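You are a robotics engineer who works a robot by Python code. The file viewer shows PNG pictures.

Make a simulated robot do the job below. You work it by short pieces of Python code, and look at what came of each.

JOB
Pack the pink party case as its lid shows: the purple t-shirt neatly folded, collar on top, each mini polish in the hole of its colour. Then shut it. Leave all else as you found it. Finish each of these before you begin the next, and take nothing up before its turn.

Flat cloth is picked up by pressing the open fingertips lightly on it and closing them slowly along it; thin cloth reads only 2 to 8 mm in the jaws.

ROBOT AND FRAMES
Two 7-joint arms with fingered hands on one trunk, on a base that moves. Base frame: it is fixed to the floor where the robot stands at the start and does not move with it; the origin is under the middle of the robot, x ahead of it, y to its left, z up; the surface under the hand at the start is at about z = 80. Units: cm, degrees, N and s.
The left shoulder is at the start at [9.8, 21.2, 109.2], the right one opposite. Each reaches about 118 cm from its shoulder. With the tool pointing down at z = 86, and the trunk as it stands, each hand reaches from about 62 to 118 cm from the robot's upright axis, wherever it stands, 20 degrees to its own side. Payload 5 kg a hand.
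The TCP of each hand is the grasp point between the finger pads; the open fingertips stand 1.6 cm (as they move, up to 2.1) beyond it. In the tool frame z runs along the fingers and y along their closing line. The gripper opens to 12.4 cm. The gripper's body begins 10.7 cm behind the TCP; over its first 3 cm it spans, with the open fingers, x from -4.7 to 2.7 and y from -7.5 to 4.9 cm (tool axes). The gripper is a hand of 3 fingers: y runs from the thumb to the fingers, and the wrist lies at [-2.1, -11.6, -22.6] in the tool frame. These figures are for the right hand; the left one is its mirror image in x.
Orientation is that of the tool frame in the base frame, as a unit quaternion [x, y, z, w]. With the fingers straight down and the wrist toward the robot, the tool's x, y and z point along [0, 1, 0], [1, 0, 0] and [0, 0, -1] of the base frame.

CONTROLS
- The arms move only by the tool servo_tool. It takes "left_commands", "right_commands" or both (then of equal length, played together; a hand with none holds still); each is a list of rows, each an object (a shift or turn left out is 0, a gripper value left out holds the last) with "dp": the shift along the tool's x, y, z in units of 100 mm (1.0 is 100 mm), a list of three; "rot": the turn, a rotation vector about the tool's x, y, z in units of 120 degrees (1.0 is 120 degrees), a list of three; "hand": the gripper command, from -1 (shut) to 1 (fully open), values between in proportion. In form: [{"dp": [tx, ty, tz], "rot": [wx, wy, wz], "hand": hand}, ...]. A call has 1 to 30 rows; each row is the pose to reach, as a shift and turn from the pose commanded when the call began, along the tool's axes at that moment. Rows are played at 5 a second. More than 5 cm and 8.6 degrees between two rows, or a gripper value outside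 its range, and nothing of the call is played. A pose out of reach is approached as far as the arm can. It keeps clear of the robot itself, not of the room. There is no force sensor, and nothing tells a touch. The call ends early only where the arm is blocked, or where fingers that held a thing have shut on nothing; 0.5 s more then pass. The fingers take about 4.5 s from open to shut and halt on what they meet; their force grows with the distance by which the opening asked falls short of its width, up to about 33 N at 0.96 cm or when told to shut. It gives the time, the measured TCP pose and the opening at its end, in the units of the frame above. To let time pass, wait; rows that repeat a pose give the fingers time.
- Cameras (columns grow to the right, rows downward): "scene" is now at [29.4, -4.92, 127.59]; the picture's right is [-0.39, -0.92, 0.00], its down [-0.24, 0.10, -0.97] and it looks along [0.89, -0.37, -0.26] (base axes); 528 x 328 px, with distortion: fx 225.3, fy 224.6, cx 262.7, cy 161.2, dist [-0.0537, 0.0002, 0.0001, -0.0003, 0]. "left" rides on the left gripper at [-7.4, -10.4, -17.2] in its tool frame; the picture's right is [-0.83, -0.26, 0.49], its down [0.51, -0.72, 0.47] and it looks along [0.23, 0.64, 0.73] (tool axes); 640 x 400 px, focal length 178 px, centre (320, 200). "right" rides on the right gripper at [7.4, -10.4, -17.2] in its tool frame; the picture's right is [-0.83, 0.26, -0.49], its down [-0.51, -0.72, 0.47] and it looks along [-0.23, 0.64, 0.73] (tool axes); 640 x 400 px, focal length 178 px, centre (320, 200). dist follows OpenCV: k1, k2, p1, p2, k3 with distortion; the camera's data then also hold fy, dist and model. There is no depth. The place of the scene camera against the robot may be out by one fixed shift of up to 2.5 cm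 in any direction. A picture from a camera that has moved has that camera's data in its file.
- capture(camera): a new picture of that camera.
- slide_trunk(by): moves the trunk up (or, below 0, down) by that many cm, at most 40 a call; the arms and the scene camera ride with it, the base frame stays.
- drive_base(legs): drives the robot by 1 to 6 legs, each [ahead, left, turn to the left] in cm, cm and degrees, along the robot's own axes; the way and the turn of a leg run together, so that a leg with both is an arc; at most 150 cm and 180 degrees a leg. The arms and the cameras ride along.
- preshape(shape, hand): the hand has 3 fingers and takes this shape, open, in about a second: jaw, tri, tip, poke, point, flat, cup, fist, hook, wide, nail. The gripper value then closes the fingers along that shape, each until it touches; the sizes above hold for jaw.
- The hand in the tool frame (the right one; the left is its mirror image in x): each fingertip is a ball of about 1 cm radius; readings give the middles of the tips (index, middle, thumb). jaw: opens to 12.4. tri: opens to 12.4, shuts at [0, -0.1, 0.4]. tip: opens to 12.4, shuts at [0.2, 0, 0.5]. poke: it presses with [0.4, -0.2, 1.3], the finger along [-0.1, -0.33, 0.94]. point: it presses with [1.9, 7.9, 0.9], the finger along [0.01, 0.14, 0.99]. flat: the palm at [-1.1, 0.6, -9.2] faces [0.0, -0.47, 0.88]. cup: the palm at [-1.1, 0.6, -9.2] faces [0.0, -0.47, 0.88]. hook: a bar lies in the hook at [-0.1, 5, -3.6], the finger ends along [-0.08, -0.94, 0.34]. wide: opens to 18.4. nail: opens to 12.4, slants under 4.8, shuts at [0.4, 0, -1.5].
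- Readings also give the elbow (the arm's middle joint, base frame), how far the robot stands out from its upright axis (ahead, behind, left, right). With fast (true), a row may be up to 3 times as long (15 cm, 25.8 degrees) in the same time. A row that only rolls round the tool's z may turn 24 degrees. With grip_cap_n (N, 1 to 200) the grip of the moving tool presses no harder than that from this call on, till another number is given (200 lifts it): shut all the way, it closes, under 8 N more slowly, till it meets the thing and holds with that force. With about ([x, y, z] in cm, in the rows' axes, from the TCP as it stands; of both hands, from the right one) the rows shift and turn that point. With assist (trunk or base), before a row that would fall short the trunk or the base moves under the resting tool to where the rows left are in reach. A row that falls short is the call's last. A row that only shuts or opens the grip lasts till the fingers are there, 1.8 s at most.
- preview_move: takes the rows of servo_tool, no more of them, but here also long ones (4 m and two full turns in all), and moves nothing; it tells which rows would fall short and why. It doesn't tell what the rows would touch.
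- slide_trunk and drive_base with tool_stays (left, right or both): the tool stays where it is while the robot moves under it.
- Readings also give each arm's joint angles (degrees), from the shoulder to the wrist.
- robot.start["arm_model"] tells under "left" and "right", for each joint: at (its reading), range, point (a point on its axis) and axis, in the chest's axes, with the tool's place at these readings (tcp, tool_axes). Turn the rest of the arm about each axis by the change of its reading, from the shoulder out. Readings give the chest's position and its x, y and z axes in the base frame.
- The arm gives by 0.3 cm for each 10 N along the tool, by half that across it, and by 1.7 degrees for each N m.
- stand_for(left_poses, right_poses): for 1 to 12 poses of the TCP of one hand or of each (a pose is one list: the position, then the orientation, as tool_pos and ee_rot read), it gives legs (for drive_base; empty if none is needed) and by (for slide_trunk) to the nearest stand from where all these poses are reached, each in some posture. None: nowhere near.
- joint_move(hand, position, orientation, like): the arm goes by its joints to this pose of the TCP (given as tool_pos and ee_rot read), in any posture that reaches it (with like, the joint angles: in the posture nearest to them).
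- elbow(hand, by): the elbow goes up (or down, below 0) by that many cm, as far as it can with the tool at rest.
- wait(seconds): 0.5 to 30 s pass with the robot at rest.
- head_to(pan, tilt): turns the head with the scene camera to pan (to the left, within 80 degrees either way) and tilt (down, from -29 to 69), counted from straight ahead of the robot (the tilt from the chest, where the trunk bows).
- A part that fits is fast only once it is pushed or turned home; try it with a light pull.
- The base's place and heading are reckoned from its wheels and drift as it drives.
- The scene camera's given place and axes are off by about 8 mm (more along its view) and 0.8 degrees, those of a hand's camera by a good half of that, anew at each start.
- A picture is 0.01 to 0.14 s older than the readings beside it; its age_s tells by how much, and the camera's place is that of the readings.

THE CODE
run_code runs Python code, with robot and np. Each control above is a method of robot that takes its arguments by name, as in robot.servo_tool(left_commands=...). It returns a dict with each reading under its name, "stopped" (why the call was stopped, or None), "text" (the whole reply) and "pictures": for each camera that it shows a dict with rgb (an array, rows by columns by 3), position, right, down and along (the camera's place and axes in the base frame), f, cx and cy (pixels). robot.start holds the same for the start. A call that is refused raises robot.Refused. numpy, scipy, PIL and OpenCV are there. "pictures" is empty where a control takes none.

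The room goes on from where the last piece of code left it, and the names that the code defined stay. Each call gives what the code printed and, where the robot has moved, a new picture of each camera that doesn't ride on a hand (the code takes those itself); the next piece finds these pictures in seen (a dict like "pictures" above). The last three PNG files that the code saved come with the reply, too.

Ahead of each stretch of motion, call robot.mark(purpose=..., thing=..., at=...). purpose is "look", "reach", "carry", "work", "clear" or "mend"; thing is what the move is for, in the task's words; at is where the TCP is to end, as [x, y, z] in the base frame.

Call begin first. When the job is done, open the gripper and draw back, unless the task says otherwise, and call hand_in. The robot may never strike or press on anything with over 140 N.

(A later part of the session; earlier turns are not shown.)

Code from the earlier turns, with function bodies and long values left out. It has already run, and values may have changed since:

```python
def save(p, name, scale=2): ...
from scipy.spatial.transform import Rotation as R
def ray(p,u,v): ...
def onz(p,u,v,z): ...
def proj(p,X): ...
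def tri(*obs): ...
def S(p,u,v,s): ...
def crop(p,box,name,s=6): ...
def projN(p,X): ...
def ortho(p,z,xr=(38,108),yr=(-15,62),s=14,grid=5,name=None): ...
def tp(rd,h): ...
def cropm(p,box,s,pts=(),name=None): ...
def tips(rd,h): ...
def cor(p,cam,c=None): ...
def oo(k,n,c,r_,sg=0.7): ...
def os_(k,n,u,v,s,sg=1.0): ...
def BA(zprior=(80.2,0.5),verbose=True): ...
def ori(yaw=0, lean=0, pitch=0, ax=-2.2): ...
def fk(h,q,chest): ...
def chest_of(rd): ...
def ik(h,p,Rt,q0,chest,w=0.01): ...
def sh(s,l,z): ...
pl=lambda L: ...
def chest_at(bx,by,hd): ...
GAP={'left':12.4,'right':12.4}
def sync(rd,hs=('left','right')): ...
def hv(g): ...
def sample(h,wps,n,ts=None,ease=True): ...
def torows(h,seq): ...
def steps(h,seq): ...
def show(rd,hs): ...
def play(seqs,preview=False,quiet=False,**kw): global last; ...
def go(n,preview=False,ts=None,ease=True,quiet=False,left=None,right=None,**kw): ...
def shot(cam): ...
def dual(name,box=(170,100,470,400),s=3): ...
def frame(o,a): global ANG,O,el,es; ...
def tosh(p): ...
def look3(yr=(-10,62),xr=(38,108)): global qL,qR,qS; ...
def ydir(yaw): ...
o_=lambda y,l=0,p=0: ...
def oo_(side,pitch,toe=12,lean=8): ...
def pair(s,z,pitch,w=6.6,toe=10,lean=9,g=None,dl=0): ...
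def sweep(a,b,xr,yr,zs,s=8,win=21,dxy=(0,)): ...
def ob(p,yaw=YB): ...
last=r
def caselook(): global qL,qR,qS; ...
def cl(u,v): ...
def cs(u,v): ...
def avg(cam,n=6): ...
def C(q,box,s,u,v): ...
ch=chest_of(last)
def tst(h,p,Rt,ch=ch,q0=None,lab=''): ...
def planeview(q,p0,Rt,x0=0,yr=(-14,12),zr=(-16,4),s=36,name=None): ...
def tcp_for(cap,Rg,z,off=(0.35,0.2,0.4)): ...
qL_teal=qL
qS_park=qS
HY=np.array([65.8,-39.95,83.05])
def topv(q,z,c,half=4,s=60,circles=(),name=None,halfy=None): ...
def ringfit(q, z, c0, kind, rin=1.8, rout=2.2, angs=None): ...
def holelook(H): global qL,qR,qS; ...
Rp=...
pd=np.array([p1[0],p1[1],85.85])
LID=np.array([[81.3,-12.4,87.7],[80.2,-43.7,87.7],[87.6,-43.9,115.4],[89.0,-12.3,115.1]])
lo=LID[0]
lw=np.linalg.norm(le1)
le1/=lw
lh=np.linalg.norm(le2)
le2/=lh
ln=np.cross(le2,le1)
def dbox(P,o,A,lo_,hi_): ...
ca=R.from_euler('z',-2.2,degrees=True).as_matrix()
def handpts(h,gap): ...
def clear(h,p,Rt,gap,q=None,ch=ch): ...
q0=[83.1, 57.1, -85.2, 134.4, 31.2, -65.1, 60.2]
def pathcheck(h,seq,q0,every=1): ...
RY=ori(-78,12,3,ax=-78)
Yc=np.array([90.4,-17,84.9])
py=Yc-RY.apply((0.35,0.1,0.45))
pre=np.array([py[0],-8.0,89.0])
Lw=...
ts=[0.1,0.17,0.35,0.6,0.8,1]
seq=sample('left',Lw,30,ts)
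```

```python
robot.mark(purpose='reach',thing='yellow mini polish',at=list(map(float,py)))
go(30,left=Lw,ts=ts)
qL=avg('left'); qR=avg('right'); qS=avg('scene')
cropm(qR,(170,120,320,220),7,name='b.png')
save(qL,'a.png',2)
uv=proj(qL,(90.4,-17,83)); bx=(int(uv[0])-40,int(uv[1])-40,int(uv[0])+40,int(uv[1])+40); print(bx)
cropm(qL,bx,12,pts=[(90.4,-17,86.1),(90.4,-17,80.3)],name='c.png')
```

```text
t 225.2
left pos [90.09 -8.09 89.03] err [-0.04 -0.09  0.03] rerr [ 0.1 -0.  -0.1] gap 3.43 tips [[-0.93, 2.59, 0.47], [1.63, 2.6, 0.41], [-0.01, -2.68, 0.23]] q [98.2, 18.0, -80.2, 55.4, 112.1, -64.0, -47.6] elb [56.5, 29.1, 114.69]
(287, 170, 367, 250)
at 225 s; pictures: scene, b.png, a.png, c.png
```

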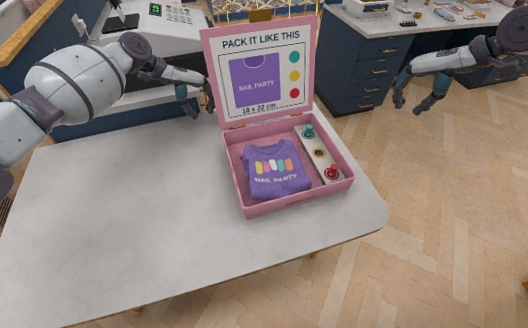

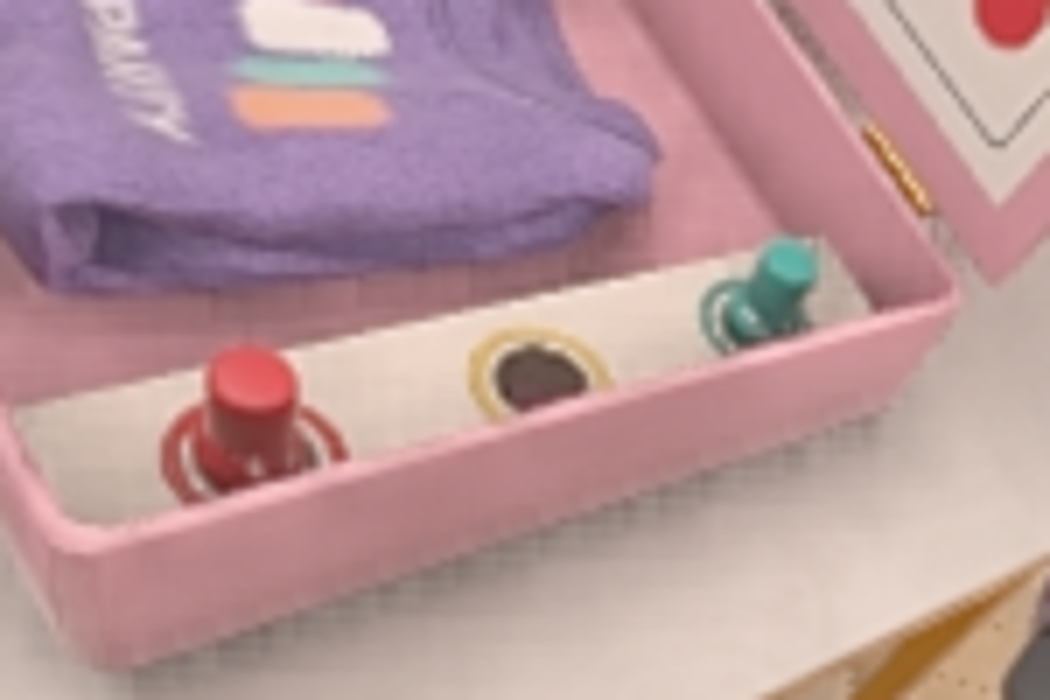

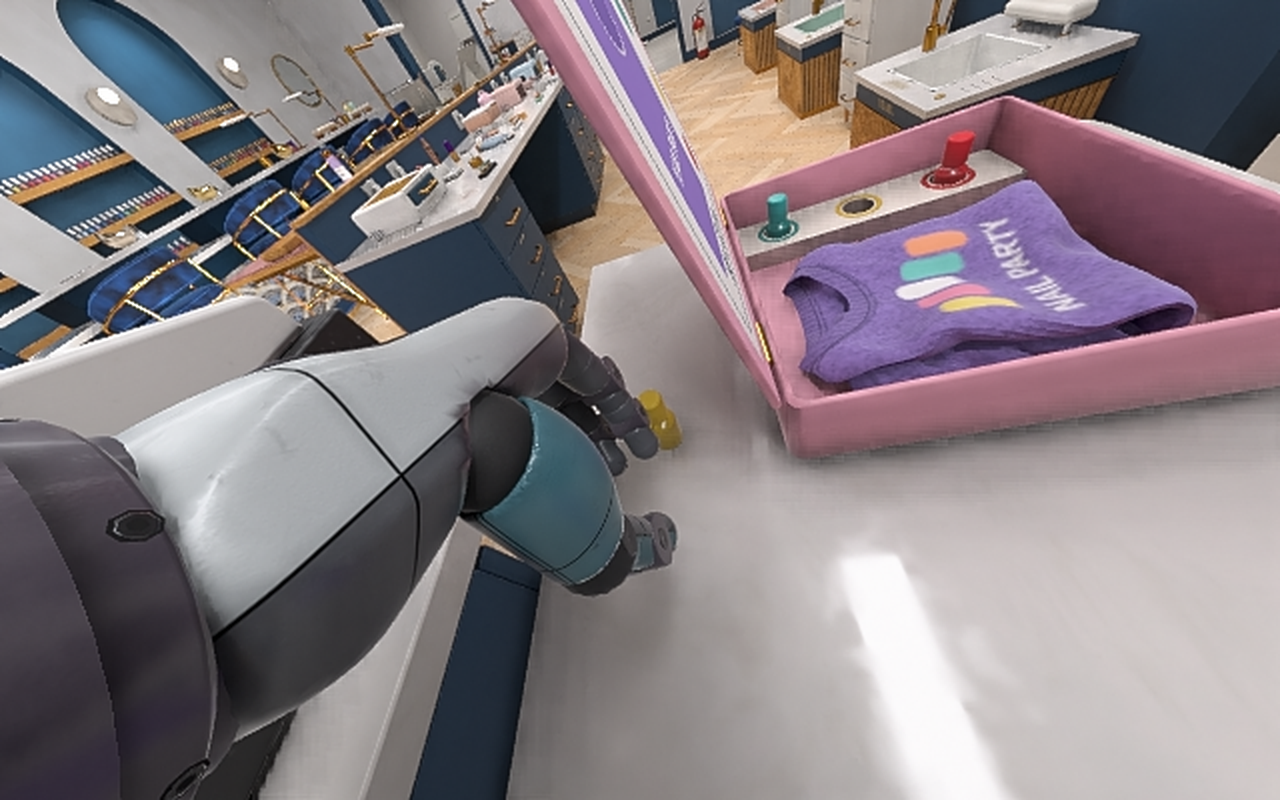

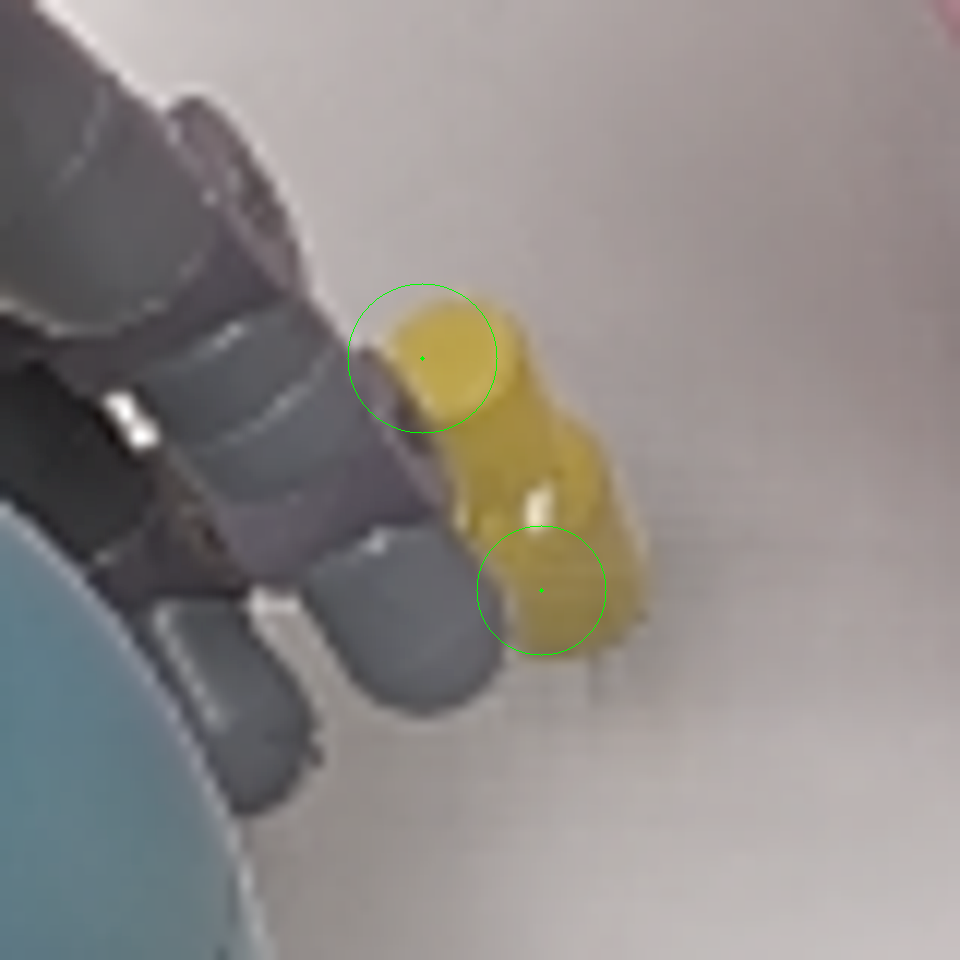

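```python
qL_y1=qL; o1=C(qL,bx,12,455,357); o1b=C(qL,bx,12,568,582)
for z in (85.6,86.1): print(onz(*o1,z),onz(*o1b,z-5.8))
c=onz(*o1,85.8); py=np.array([c[0],c[1],84.6])-RY.apply((0.35,0.1,0.45)); print(py)
pa=py+[0,0,3.7]
print(np.round(clear('left',pa,RY,3.4,ik('left',pa,RY,last['left_joint angles'],ch)[0]),1))
go(8,left=[(pa,RY,3.4)])
qL=avg('left')
save(qL,'a.png',2)
cropm(qL,(290,200,400,320),9,pts=[(c[0],c[1],85.8),(c[0],c[1],80.0)],name='c.png')
```

```text
[ 90.08 -17.32  85.6 ] [ 90.08 -17.38  79.8 ]
[ 89.95 -16.88  86.1 ] [ 89.98 -17.04  80.3 ]
[ 89.76 -17.08  85.11]
[ 2.5 13.   7.4  6.9 99.6]
t 227.1
left pos [ 89.72 -17.13  88.84] err [-0.04 -0.05  0.03] rerr [-0.   0.1 -0.1] gap 3.43 tips [[-0.93, 2.59, 0.47], [1.63, 2.6, 0.41], [-0.01, -2.68, 0.23]] q [98.8, 9.8, -81.1, 50.6, 110.5, -61.8, -44.4] elb [57.78, 22.3, 114.72]
at 227 s; pictures: scene, a.png, c.png
```

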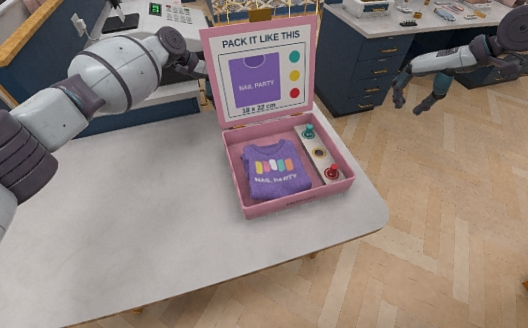

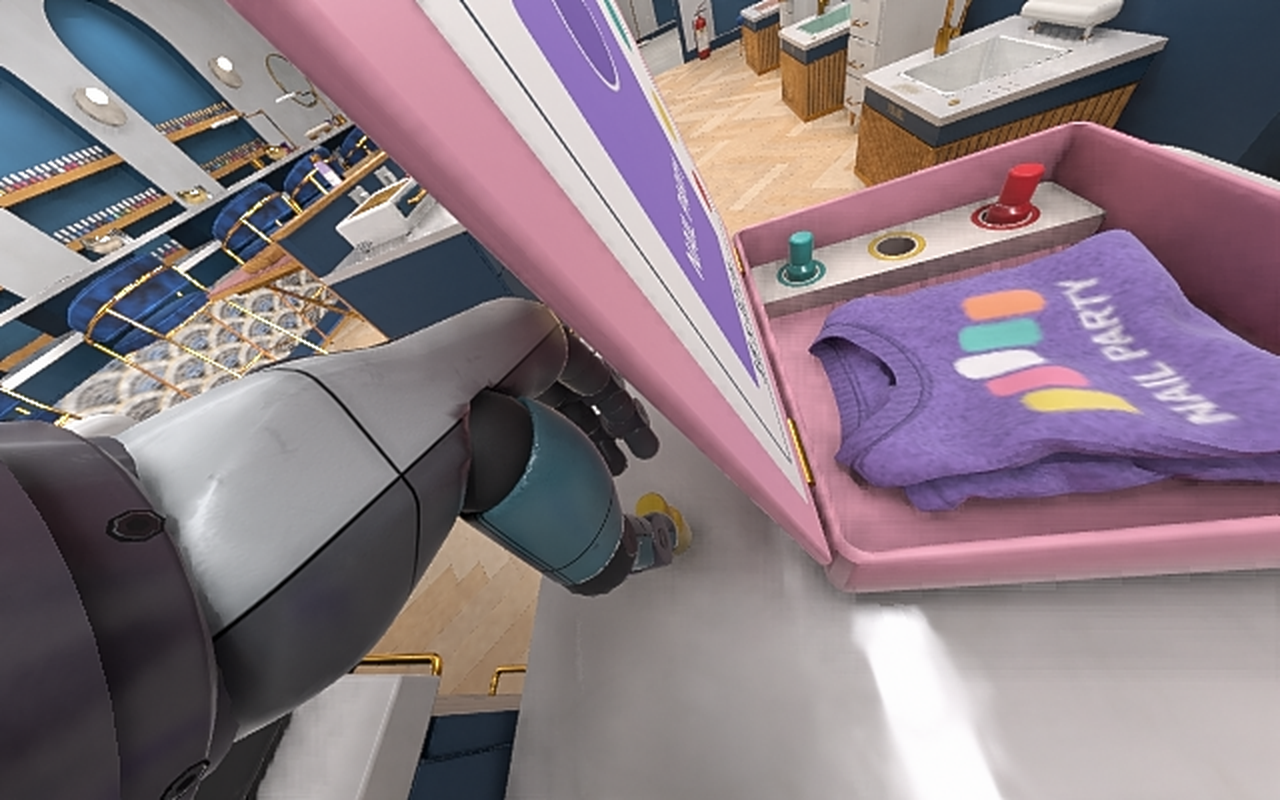

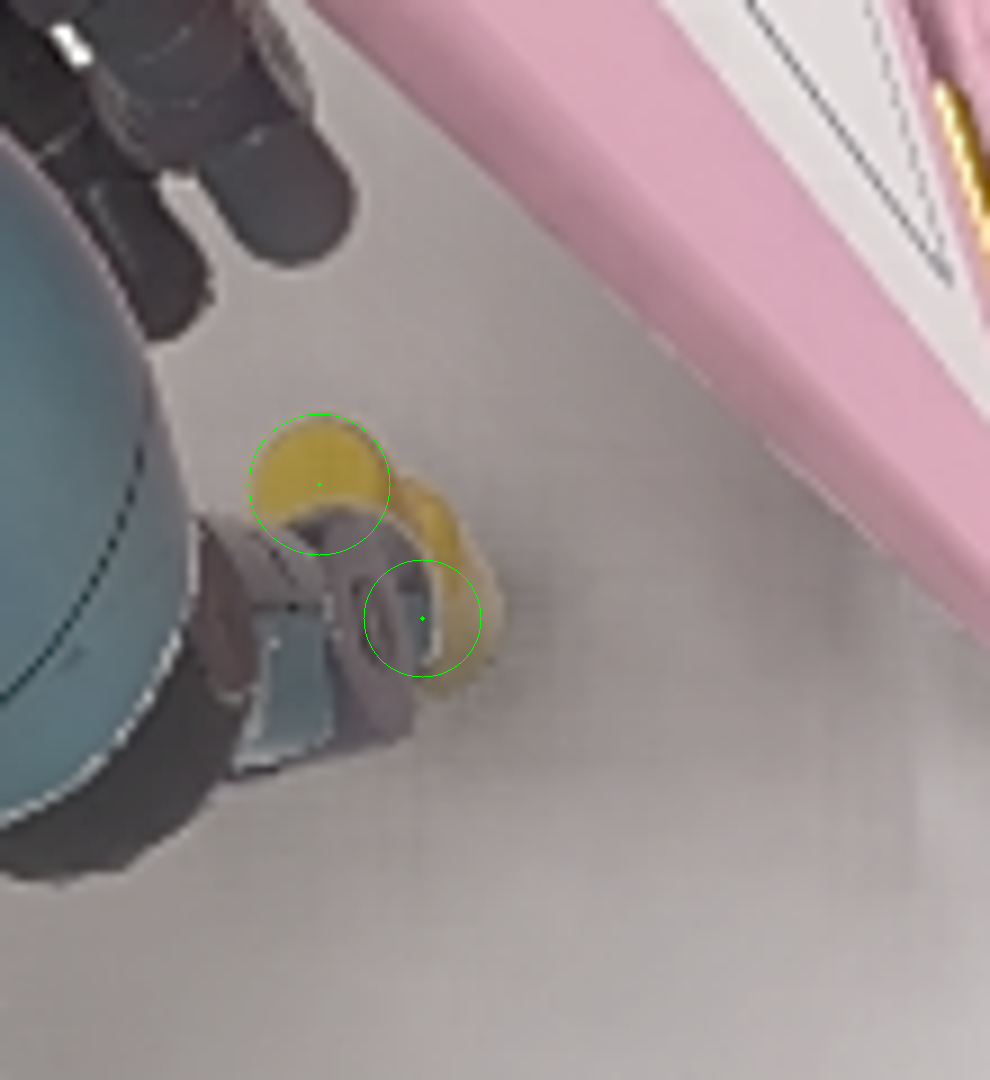

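```python
X,res=tri(o1,C(qL,(290,200),9,320,484)); print(X,res)
c=onz(*C(qL,(290,200),9,320,484),85.8); py=np.array([c[0],c[1],84.55])-RY.apply((0.35,0.1,0.45)); print(c,py)
go(6,left=[(py,RY,3.0)])
rd=play({'left':[(py,RY,0.0)]*2},grip_cap_n=7)
qL=avg('left'); p0,R0=tp(last,'left')
offB=R0.inv().apply(np.array([c[0],c[1],80.0])-p0); offT=R0.inv().apply(np.array([c[0],c[1],85.8])-p0); print(offB,offT)
cropm(qL,(290,200,400,320),9,pts=[(c[0],c[1],85.8),(c[0],c[1],80.0)],name='c.png')
```

```text
[ 90.02 -17.15  85.79] [0.01, 0.01]
[ 90.01 -17.15  85.8 ] [ 89.74 -17.08  85.06]
t 228.8
left pos [ 89.67 -17.12  85.07] err [-0.07 -0.04  0.01] rerr [-0.   0.1 -0.1] gap 3.23 tips [[-0.87, 2.42, 0.46], [1.57, 2.41, 0.37], [-0.08, -2.59, 0.3]] q [96.6, 8.5, -81.7, 47.4, 111.0, -60.5, -47.7] elb [57.38, 21.3, 113.0]
t 231.4
left pos [ 89.71 -17.12  85.03] err [-0.03 -0.04 -0.03] rerr [-0.2  0.1 -0.1] gap 1.29 tips [[-0.91, 0.87, 0.52], [1.61, 1.62, 0.49], [0.08, -1.91, 0.27]] q [96.6, 8.5, -81.7, 47.4, 110.9, -60.5, -47.7] elb [57.29, 21.2, 113.01]
[ 1.33 -0.18  4.86] [ 0.12  0.13 -0.81]
at 231 s; pictures: scene, c.png
```

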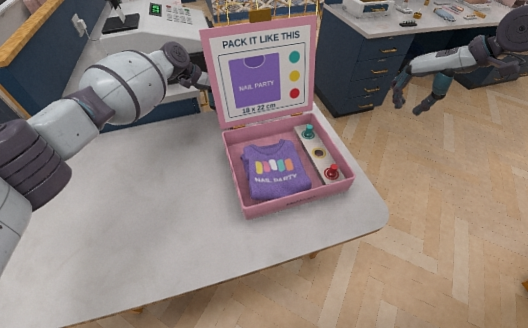

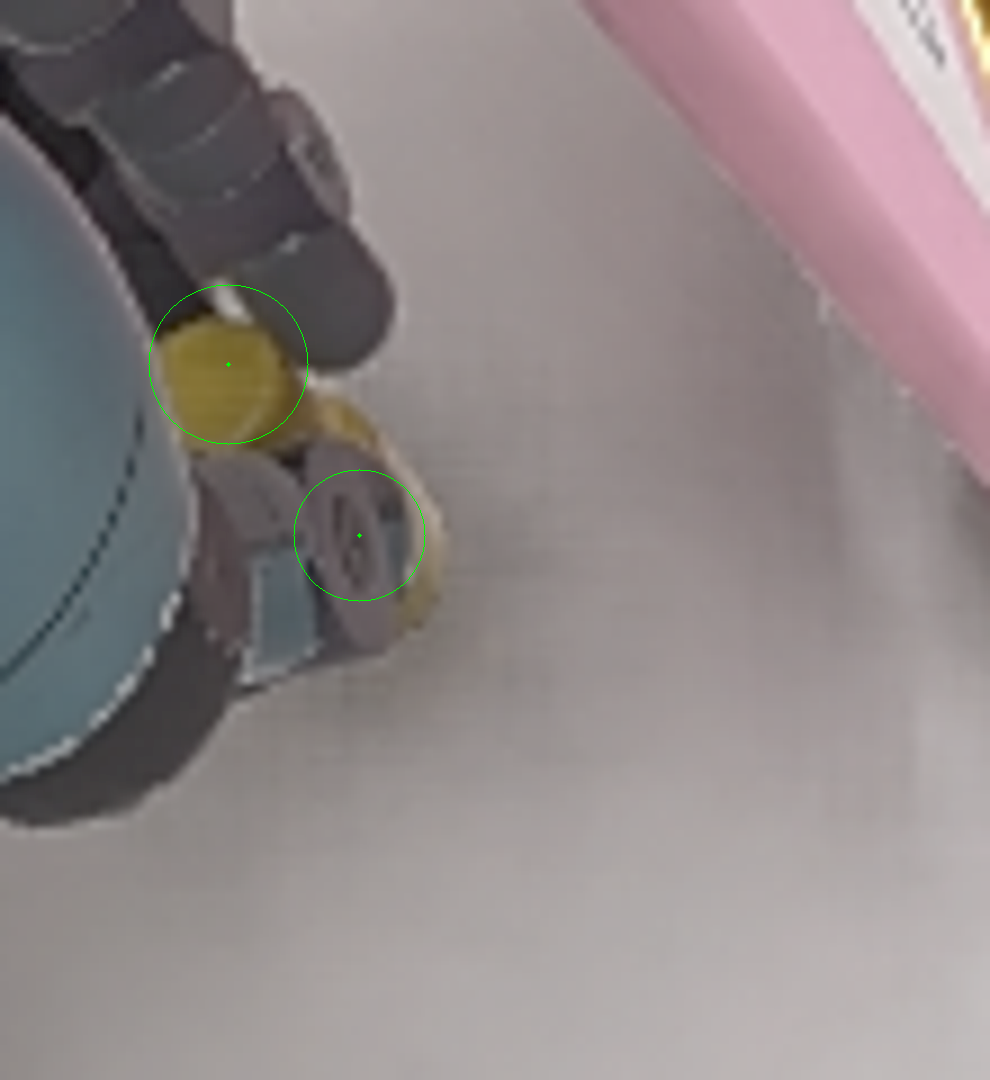

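```python
robot.mark(purpose='carry',thing='yellow mini polish',at=[65.6,-39.9,85.7])
pw=np.array([87.5,-1.0,90.0]); RW=ori(-70,12,3,ax=-70)
Lw=[(py+[0.2,0.6,1.8],RY,0),((90,-9,88),RY,0),(pw,RW,0)]
seq=sample('left',Lw,12,[0.2,0.58,1]); pathcheck('left',seq,last['left_joint angles'],2)
go(12,left=Lw,ts=[0.2,0.58,1])
qL=avg('left'); qS=avg('scene'); p0,R0=tp(last,'left')
cropm(qL,(290,200,400,320),9,pts=[p0+R0.apply(offT),p0+R0.apply(offB)],name='c.png')
uv=proj(qS,p0); bx=(int(uv[0])-30,int(uv[1])-25,int(uv[0])+30,int(uv[1])+35)
cropm(qS,bx,14,pts=[p0+R0.apply(offT),p0+R0.apply(offB)],name='b.png')
```

```text
0 [ 89.8 -17.   85.6] e0.0 [ 95.   8. -77.  48. 106. -63. -47.] [ 3.3 20.   7.5  3.6 99.6]
2 [ 89.9 -16.5  86.9] e0.0 [ 93.   8. -71.  49. 101. -66. -45.] [ 3.3 13.   7.7  4.9 99.8]
4 [ 90.  -13.3  87.5] e0.0 [ 92.  11. -67.  52.  98. -68. -45.] [ 3.9 15.   7.6  5.5 99.8]
6 [90.  -8.5 88.1] e0.0 [ 91.  16. -65.  55.  98. -70. -46.] [ 4.7  4.   7.9  6.1 99.7]
8 [89.2 -4.8 88.9] e0.0 [ 89.  21. -64.  62.  96. -69. -41.] [ 5.5  4.   9.   6.9 98. ]
10 [88.  -2.  89.7] e0.0 [ 88.  25. -62.  68.  95. -68. -36.] [ 7.   4.  10.3  7.7 96.1]
11 [87.5 -1.  90. ] e0.0 [ 88.  27. -62.  70.  95. -68. -35.] [ 7.7  2.  10.8  8.  95.4]
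t 234.3
left pos [87.49 -1.03 90.01] err [-0.01 -0.03  0.01] rerr [ 0.3  0.1 -0.2] gap 0.95 tips [[-0.82, 0.6, 0.4], [1.64, 1.48, 0.58], [0.02, -1.81, 0.31]] q [97.8, 29.7, -81.0, 69.8, 109.4, -58.6, -37.2] elb [53.3, 38.3, 115.2]
at 234 s; pictures: scene, c.png, b.png
```

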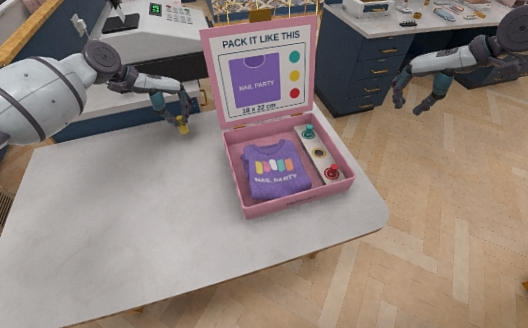

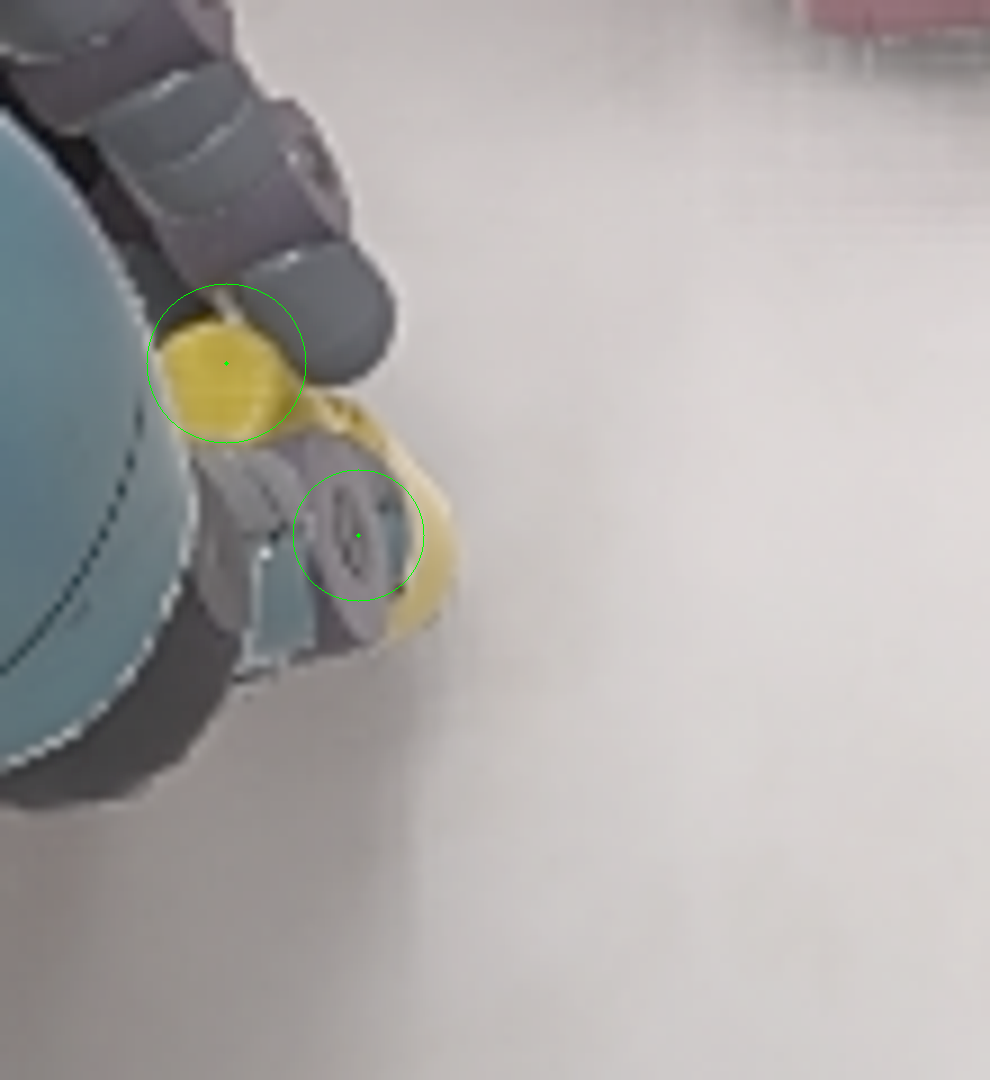

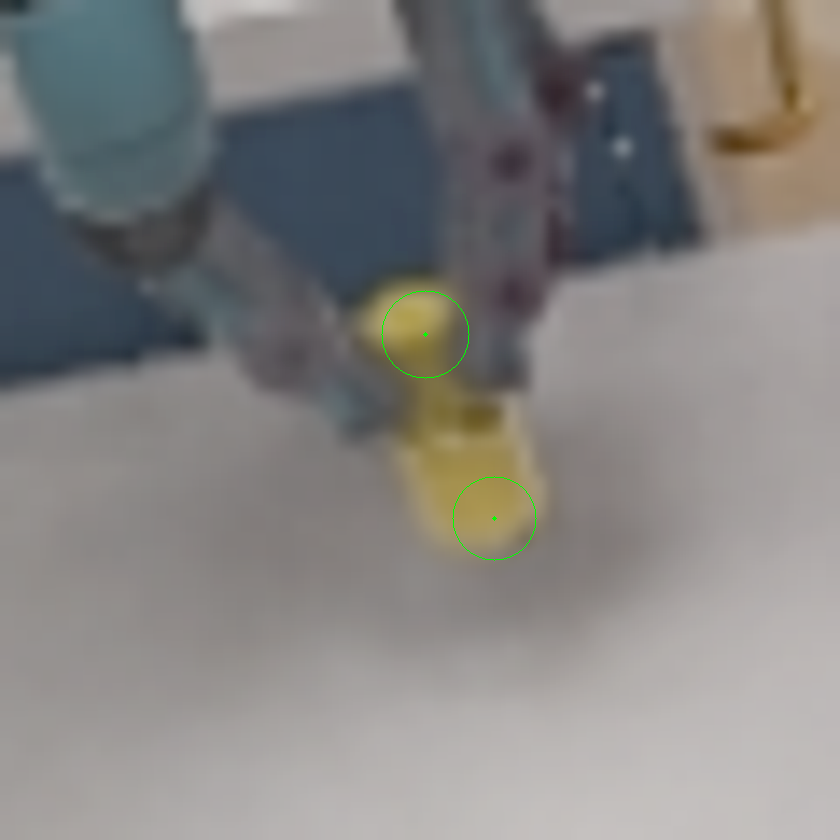

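```python
def intool(q,u,v,zt):
    o,d=ray(q,u,v); o=R0.inv().apply(o-p0); d=R0.inv().apply(d); return o+d*(zt-o[2])/d[2]
offT=intool(*C(qL,(290,200),9,222,385),-0.81); offB=intool(*C(qL,(290,200),9,372,555),4.87); a=(offB-offT)/np.linalg.norm(offB-offT); print(offT,offB,np.degrees(np.arcsin(a[:2])))
lam,pit=np.degrees(np.arcsin(a[0])),-np.degrees(np.arcsin(a[1]))
Rp=ori(0,lam,pit,ax=0); print('axis',Rp.apply(a))
HYl=np.array([65.42,-39.9,83.05]); ph=HYl+[0,0,1.3]-Rp.apply(offB); print(ph)
Lw=[((79,0.5,93),ori(-55,lam,pit,ax=-55),0),((68,-7,95.5),ori(-32,lam,pit,ax=-32),0),((65.5,-28,95.5),ori(-8,lam,pit,ax=-8),0),(ph+[0,0.8,3.3],Rp,0),(ph,Rp,0)]
ts=[0.18,0.42,0.7,0.88,1]
seq=sample('left',Lw,28,ts); pathcheck('left',seq,last['left_joint angles'],3)
out=go(28,True,left=Lw,ts=ts)
if 'every row' in out['text']:
    go(28,left=Lw,ts=ts)
    B=holelook(HY)
    print('yellow',ringfit(qL,83.05,HYl,'yellow',angs=np.arange(130,300,5)),'R',ringfit(qR,83.05,HY,'yellow',angs=np.arange(90,220,5)))
    cropm(qR,(170,100,320,220),7,name='b.png')
```

```text
[ 0.25 -0.12 -0.81] [ 1.22 -0.55  4.87] [ 9.63 -4.25]
axis [-0.  0. -1.]
[ 65.6  -40.28  89.38]
0 [86.6 -0.6 90.4] e0.0 [ 95.  32. -77.  74. 104. -59. -33.] [ 7.7  2.  10.8  8.4 93.9]
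3 [82.8  0.4 91.8] e0.0 [ 90.  37. -70.  87.  93. -57. -18.] [ 8.   2.  11.   9.9 89.1]
6 [77.9  0.4 93.3] e0.0 [ 87.  43. -68. 101.  79. -55.   2.] [ 9.   2.  11.5 11.4 84.1]
9 [71.3 -2.9 94.9] e0.0 [ 84.  44. -67. 116.  60. -59.  30.] [10.7  7.   9.7 13.  77.6]
12 [67.5 -8.8 95.5] e0.0 [ 84.  38. -70. 123.  44. -69.  55.] [11.2  7.   7.2 13.6 73.6]
15 [ 66.  -19.1  95.5] e0.0 [ 90.  24. -79. 120.  33. -82.  77.] [12.   7.   6.6 13.6 71.8]
18 [ 65.5 -29.3  95.5] e0.0 [ 98.  10. -88. 111.  33. -88.  95.] [12.4  7.   6.6 13.6 70.9]
21 [ 65.6 -37.9  93.7] e0.0 [101.  -2. -93.  99.  34. -89. 104.] [11.7  7.   4.8 11.8 70.9]
24 [ 65.6 -40.   91.5] e0.0 [ 99.  -5. -94.  95.  33. -89. 105.] [11.1  7.   2.6  9.6 70.8]
27 [ 65.6 -40.3  89.4] e0.0 [ 96.  -5. -94.  94.  30. -89. 104.] [10.5  7.   0.5  7.5 70.8]
{'left': array([3.8, 4.2])}
every row is in reach
left fingertips at the last pose, as now bent (base frame): [[66.3, -41.2, 89.1], [67.1, -38.8, 88.7], [63.8, -40.4, 88.9]]
t 240.4
left pos [ 65.54 -40.35  89.3 ] err [-0.06 -0.07 -0.08] rerr [ 0.1 -0.2 -0.3] gap 1.02 tips [[-0.85, 0.66, 0.45], [1.64, 1.48, 0.58], [0.02, -1.81, 0.31]] q [93.2, -5.4, -91.3, 93.8, 26.8, -90.0, 101.3] elb [55.81, 9.61, 109.9]
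B [ 65.37 -39.96  84.27]
yellow (array([ 65.39, -39.81,   1.96]), 34, np.float64(0.009263547279531152)) R (array([ 65.74, -39.76,   1.89]), 24, np.float64(0.03324710327617635))
at 240 s; pictures: scene, c.png, a.png, b.png
```

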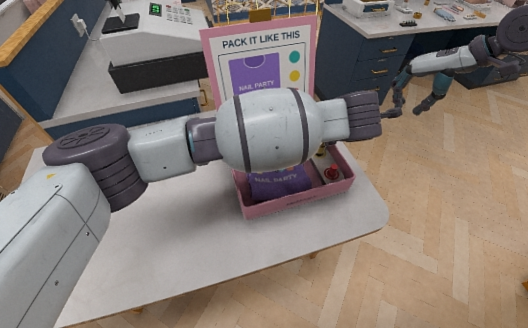

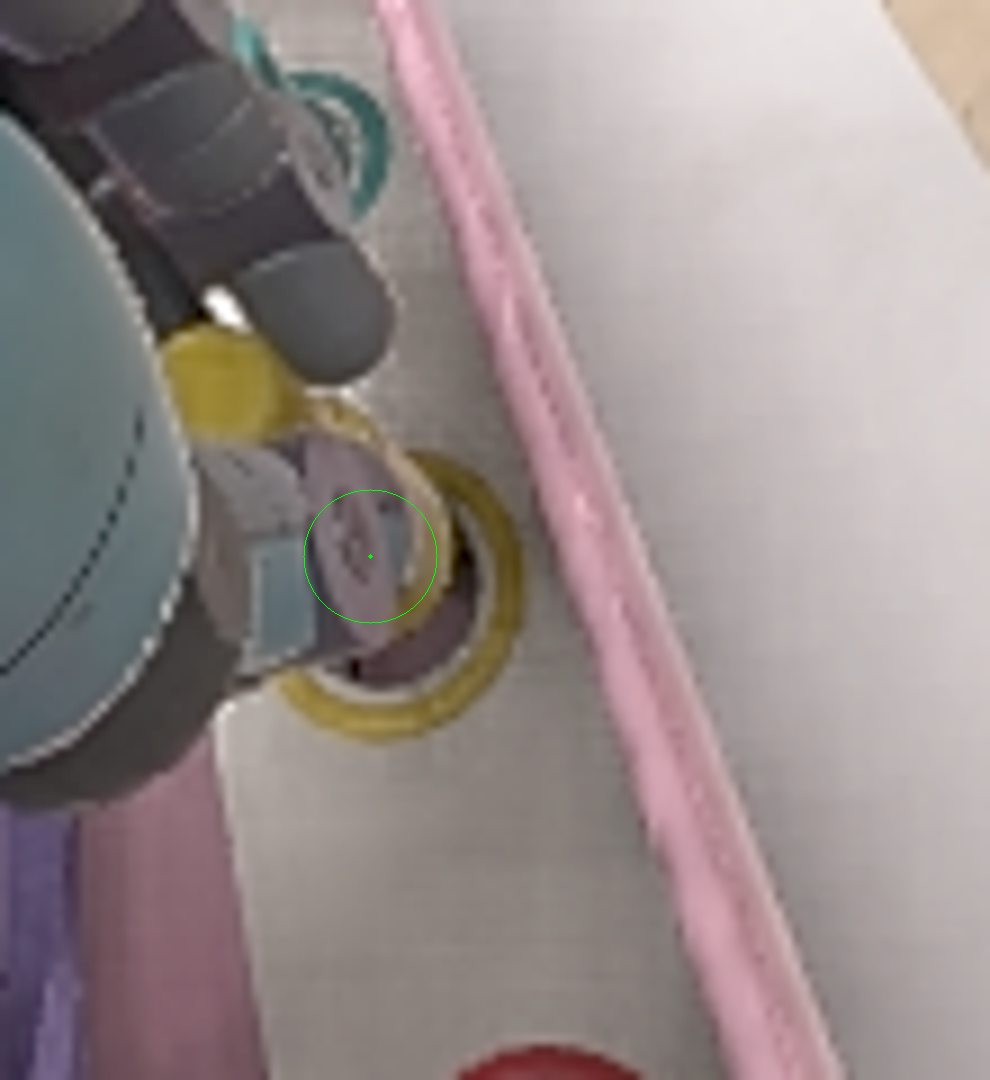

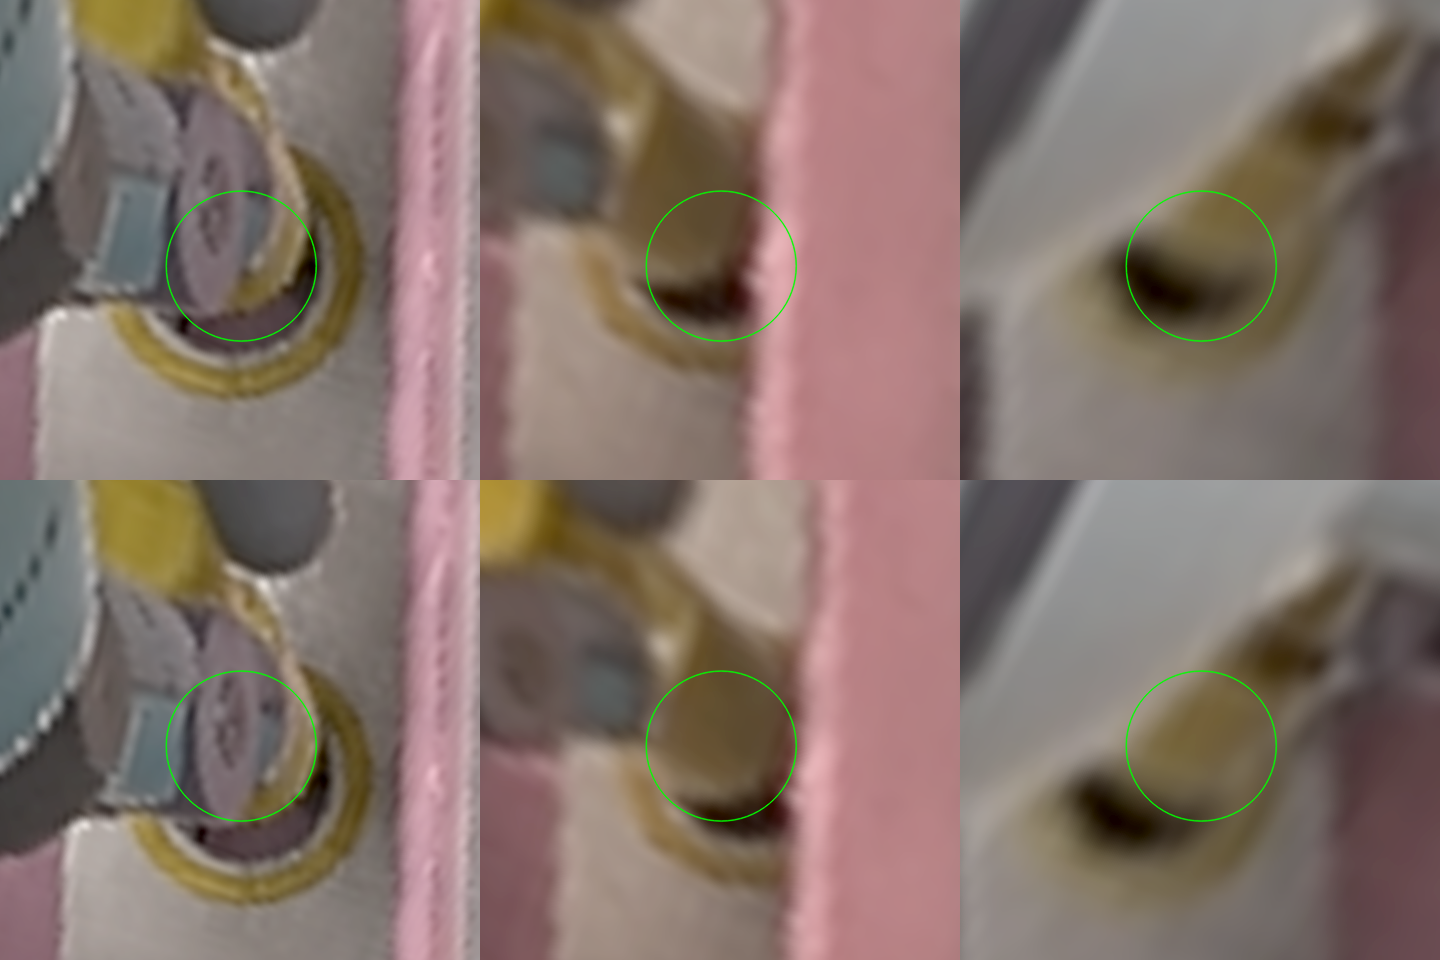

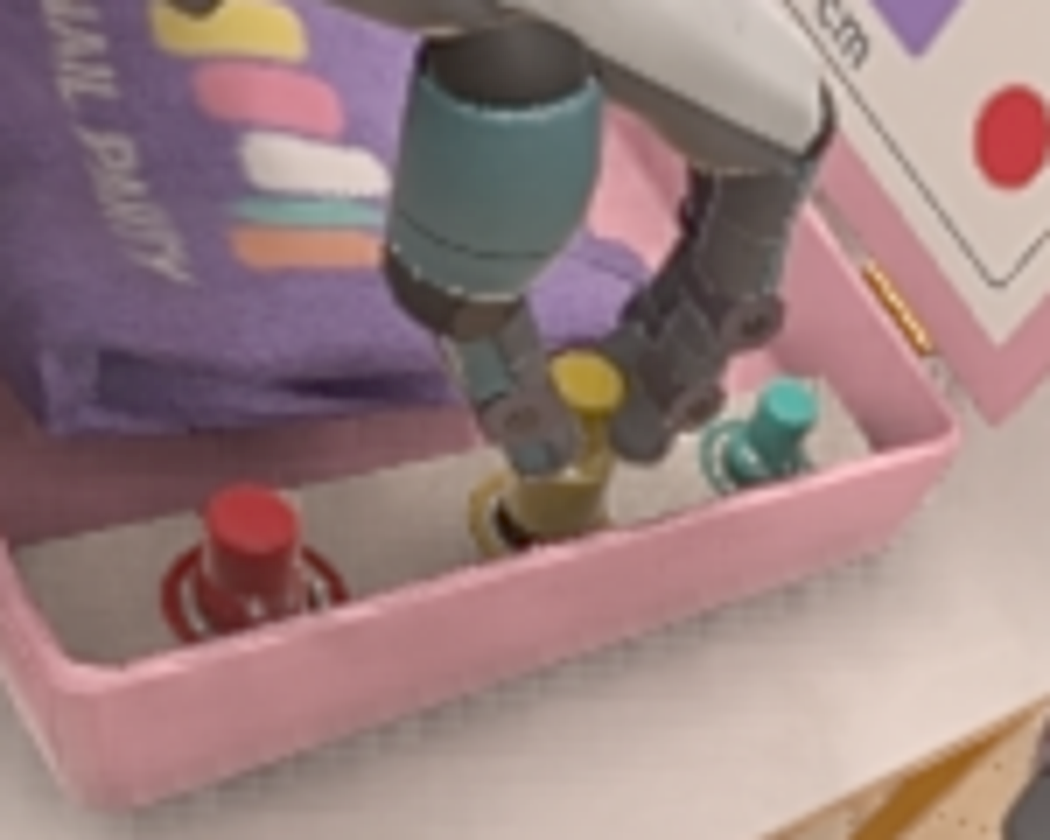

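```python
p1=ph+[0.04,0.18,0]; pd=np.array([p1[0],p1[1],85.85])
go(10,left=[(p1+[0,0,-0.6],Rp,0),(pd,Rp,0)],ts=[0.28,1])
holelook(HY); cropm(qR,(170,100,320,220),7,name='b.png')
# tab geometry from earlier pictures
save(qS_park,'a.png',3)
```

```text
t 242.6
left pos [ 65.62 -40.24  86.01] err [-0.02 -0.14  0.16] rerr [-0.  -0.1 -0.4] gap 1.02 tips [[-0.85, 0.66, 0.45], [1.64, 1.48, 0.58], [-0.05, -1.76, 0.37]] q [91.4, -5.2, -93.2, 92.2, 24.9, -87.7, 102.1] elb [55.19, 9.79, 108.39]
B [ 65.45 -39.86  80.98]
at 243 s; pictures: scene, c.png, b.png, a.png
```

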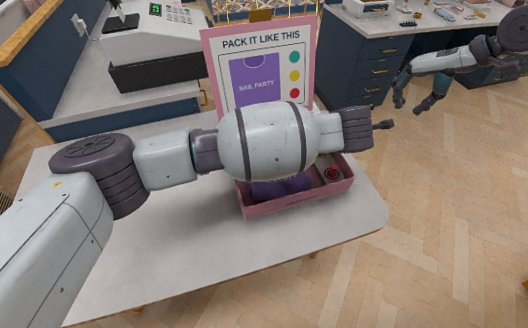

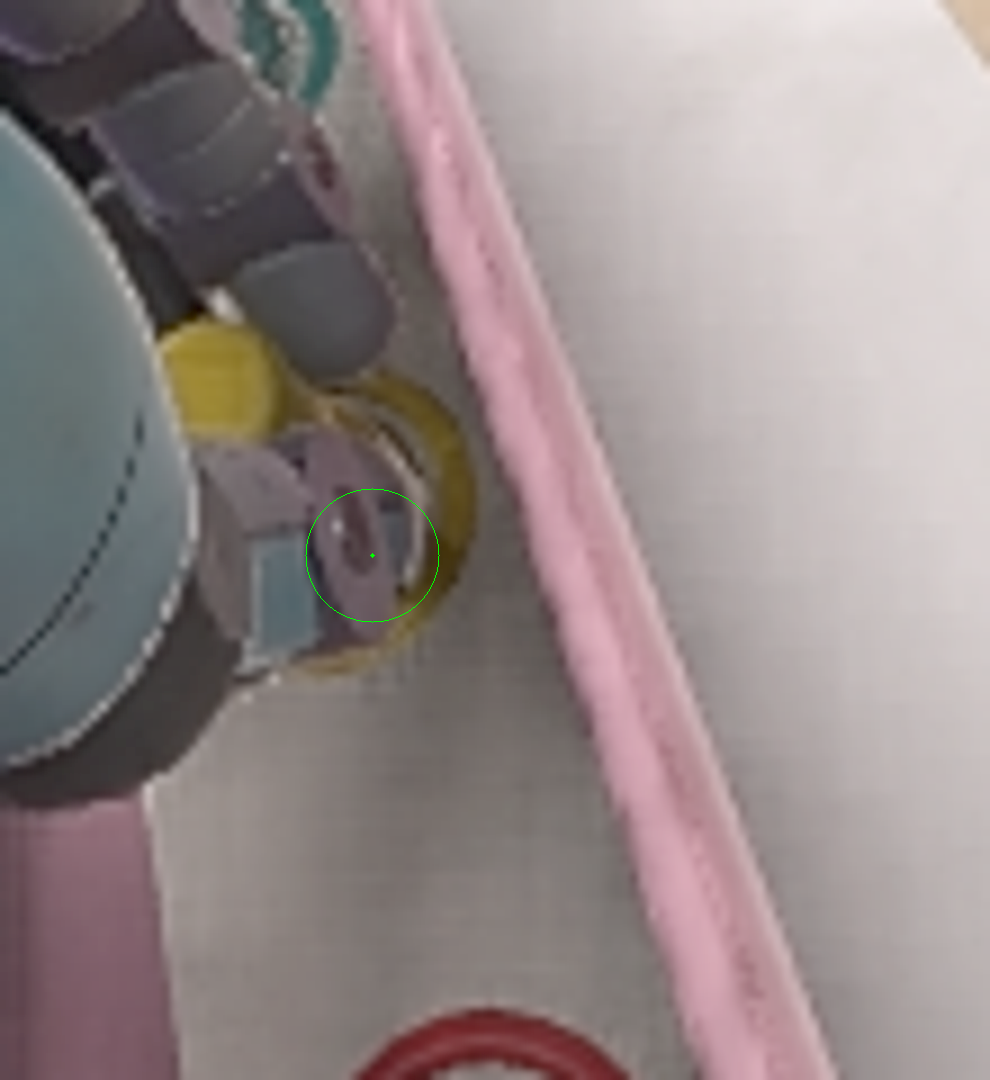

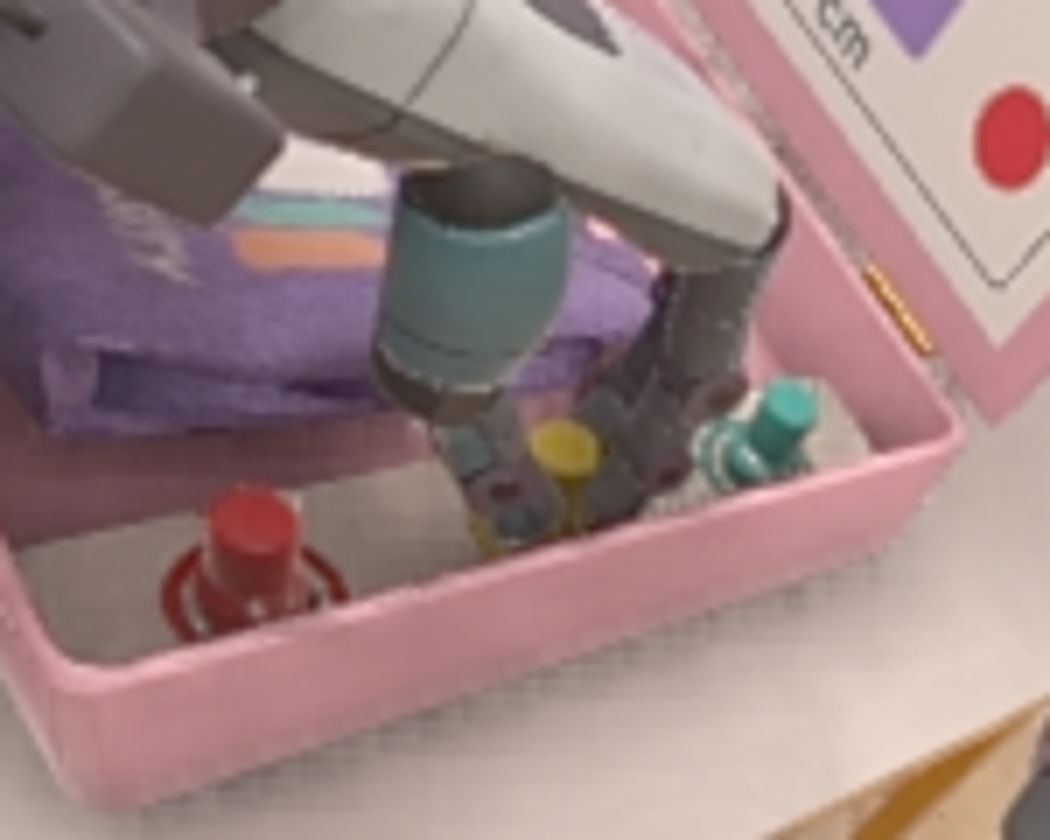

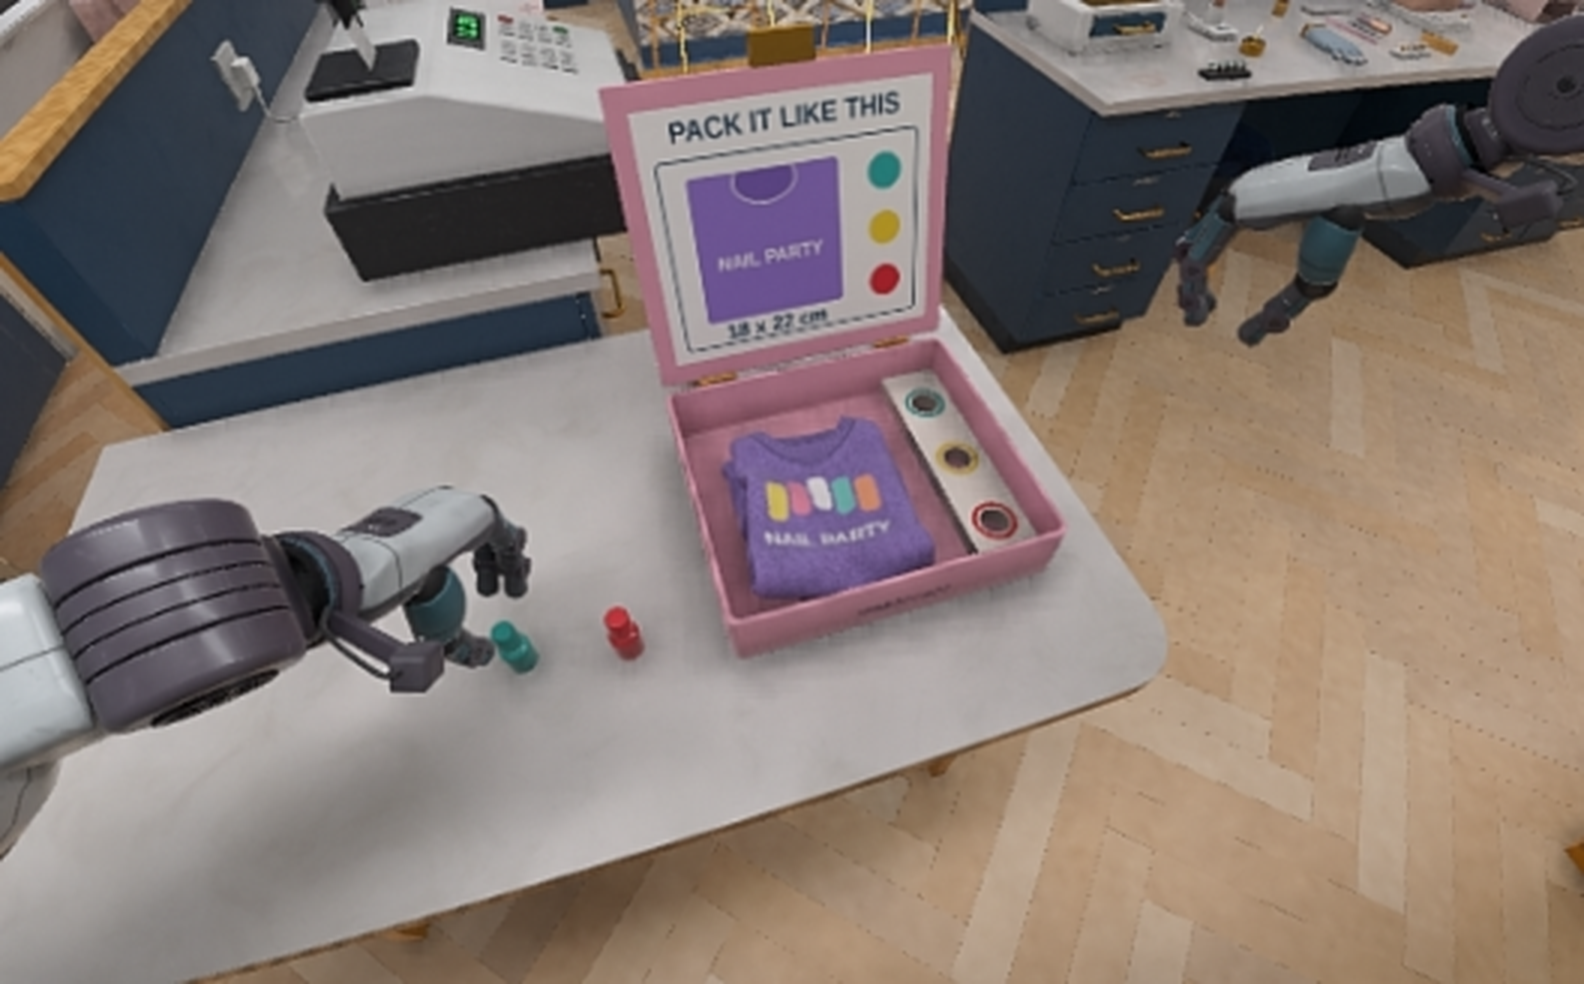

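```python
qL_h=qL
park=np.array([63,9,102.]); RK=ori(-38,0,18,ax=-38)
robot.mark(purpose='clear',thing='yellow mini polish',at=list(map(float,park)))
play({'left':[(pd+[-0.1,0,0.15],Rp,2.5)]*3})
Lw=[(pd+[-0.1,0.1,2.5],Rp,2.8),(pd+[-0.3,1.5,6.5],Rp,3.2),((64,-20,98),ori(-15,5,10,ax=-15),5),(park,RK,7)]
ts=[0.13,0.25,0.55,1]
out=go(23,True,left=Lw,ts=ts)
if 'every row' in out['text'] and last['left_finger_gap']>1.9:
    go(23,left=Lw,ts=ts)
    qL=avg('left'); qR=avg('right'); qS=avg('scene')
    save(qL,'a.png',2); save(qL_h,'b.png',2); cropm(qS,(190,0,380,230),5,name='c.png')
```

```text
t 243.7
left pos [ 65.5  -40.2   85.91] err [-0.04 -0.1  -0.09] rerr [ 0.1 -0.2 -0.3] gap 2.52 tips [[-0.95, 1.99, 0.41], [1.6, 2.3, 0.46], [0.0, -2.45, 0.29]] q [91.4, -5.2, -93.3, 92.3, 24.8, -87.9, 102.1] elb [55.2, 9.8, 108.29]
{'left': array([4.2, 2.9])}
every row is in reach
left fingertips at the last pose, as now bent (base frame): [[64.0, 7.0, 102.2], [65.8, 8.8, 102.2], [61.2, 10.4, 100.9]]
t 248.9
left pos [ 63.02   8.94 102.04] err [ 0.02 -0.06  0.04] rerr [-0.  -0.1 -0.1] gap 6.87 tips [[-0.99, 4.38, 0.59], [1.63, 4.39, 0.45], [0.03, -4.61, 0.27]] q [106.6, 70.2, -93.0, 138.5, 41.4, -41.2, 50.1] elb [30.87, 61.4, 124.19]
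at 249 s; pictures: scene, a.png, b.png, c.png
```

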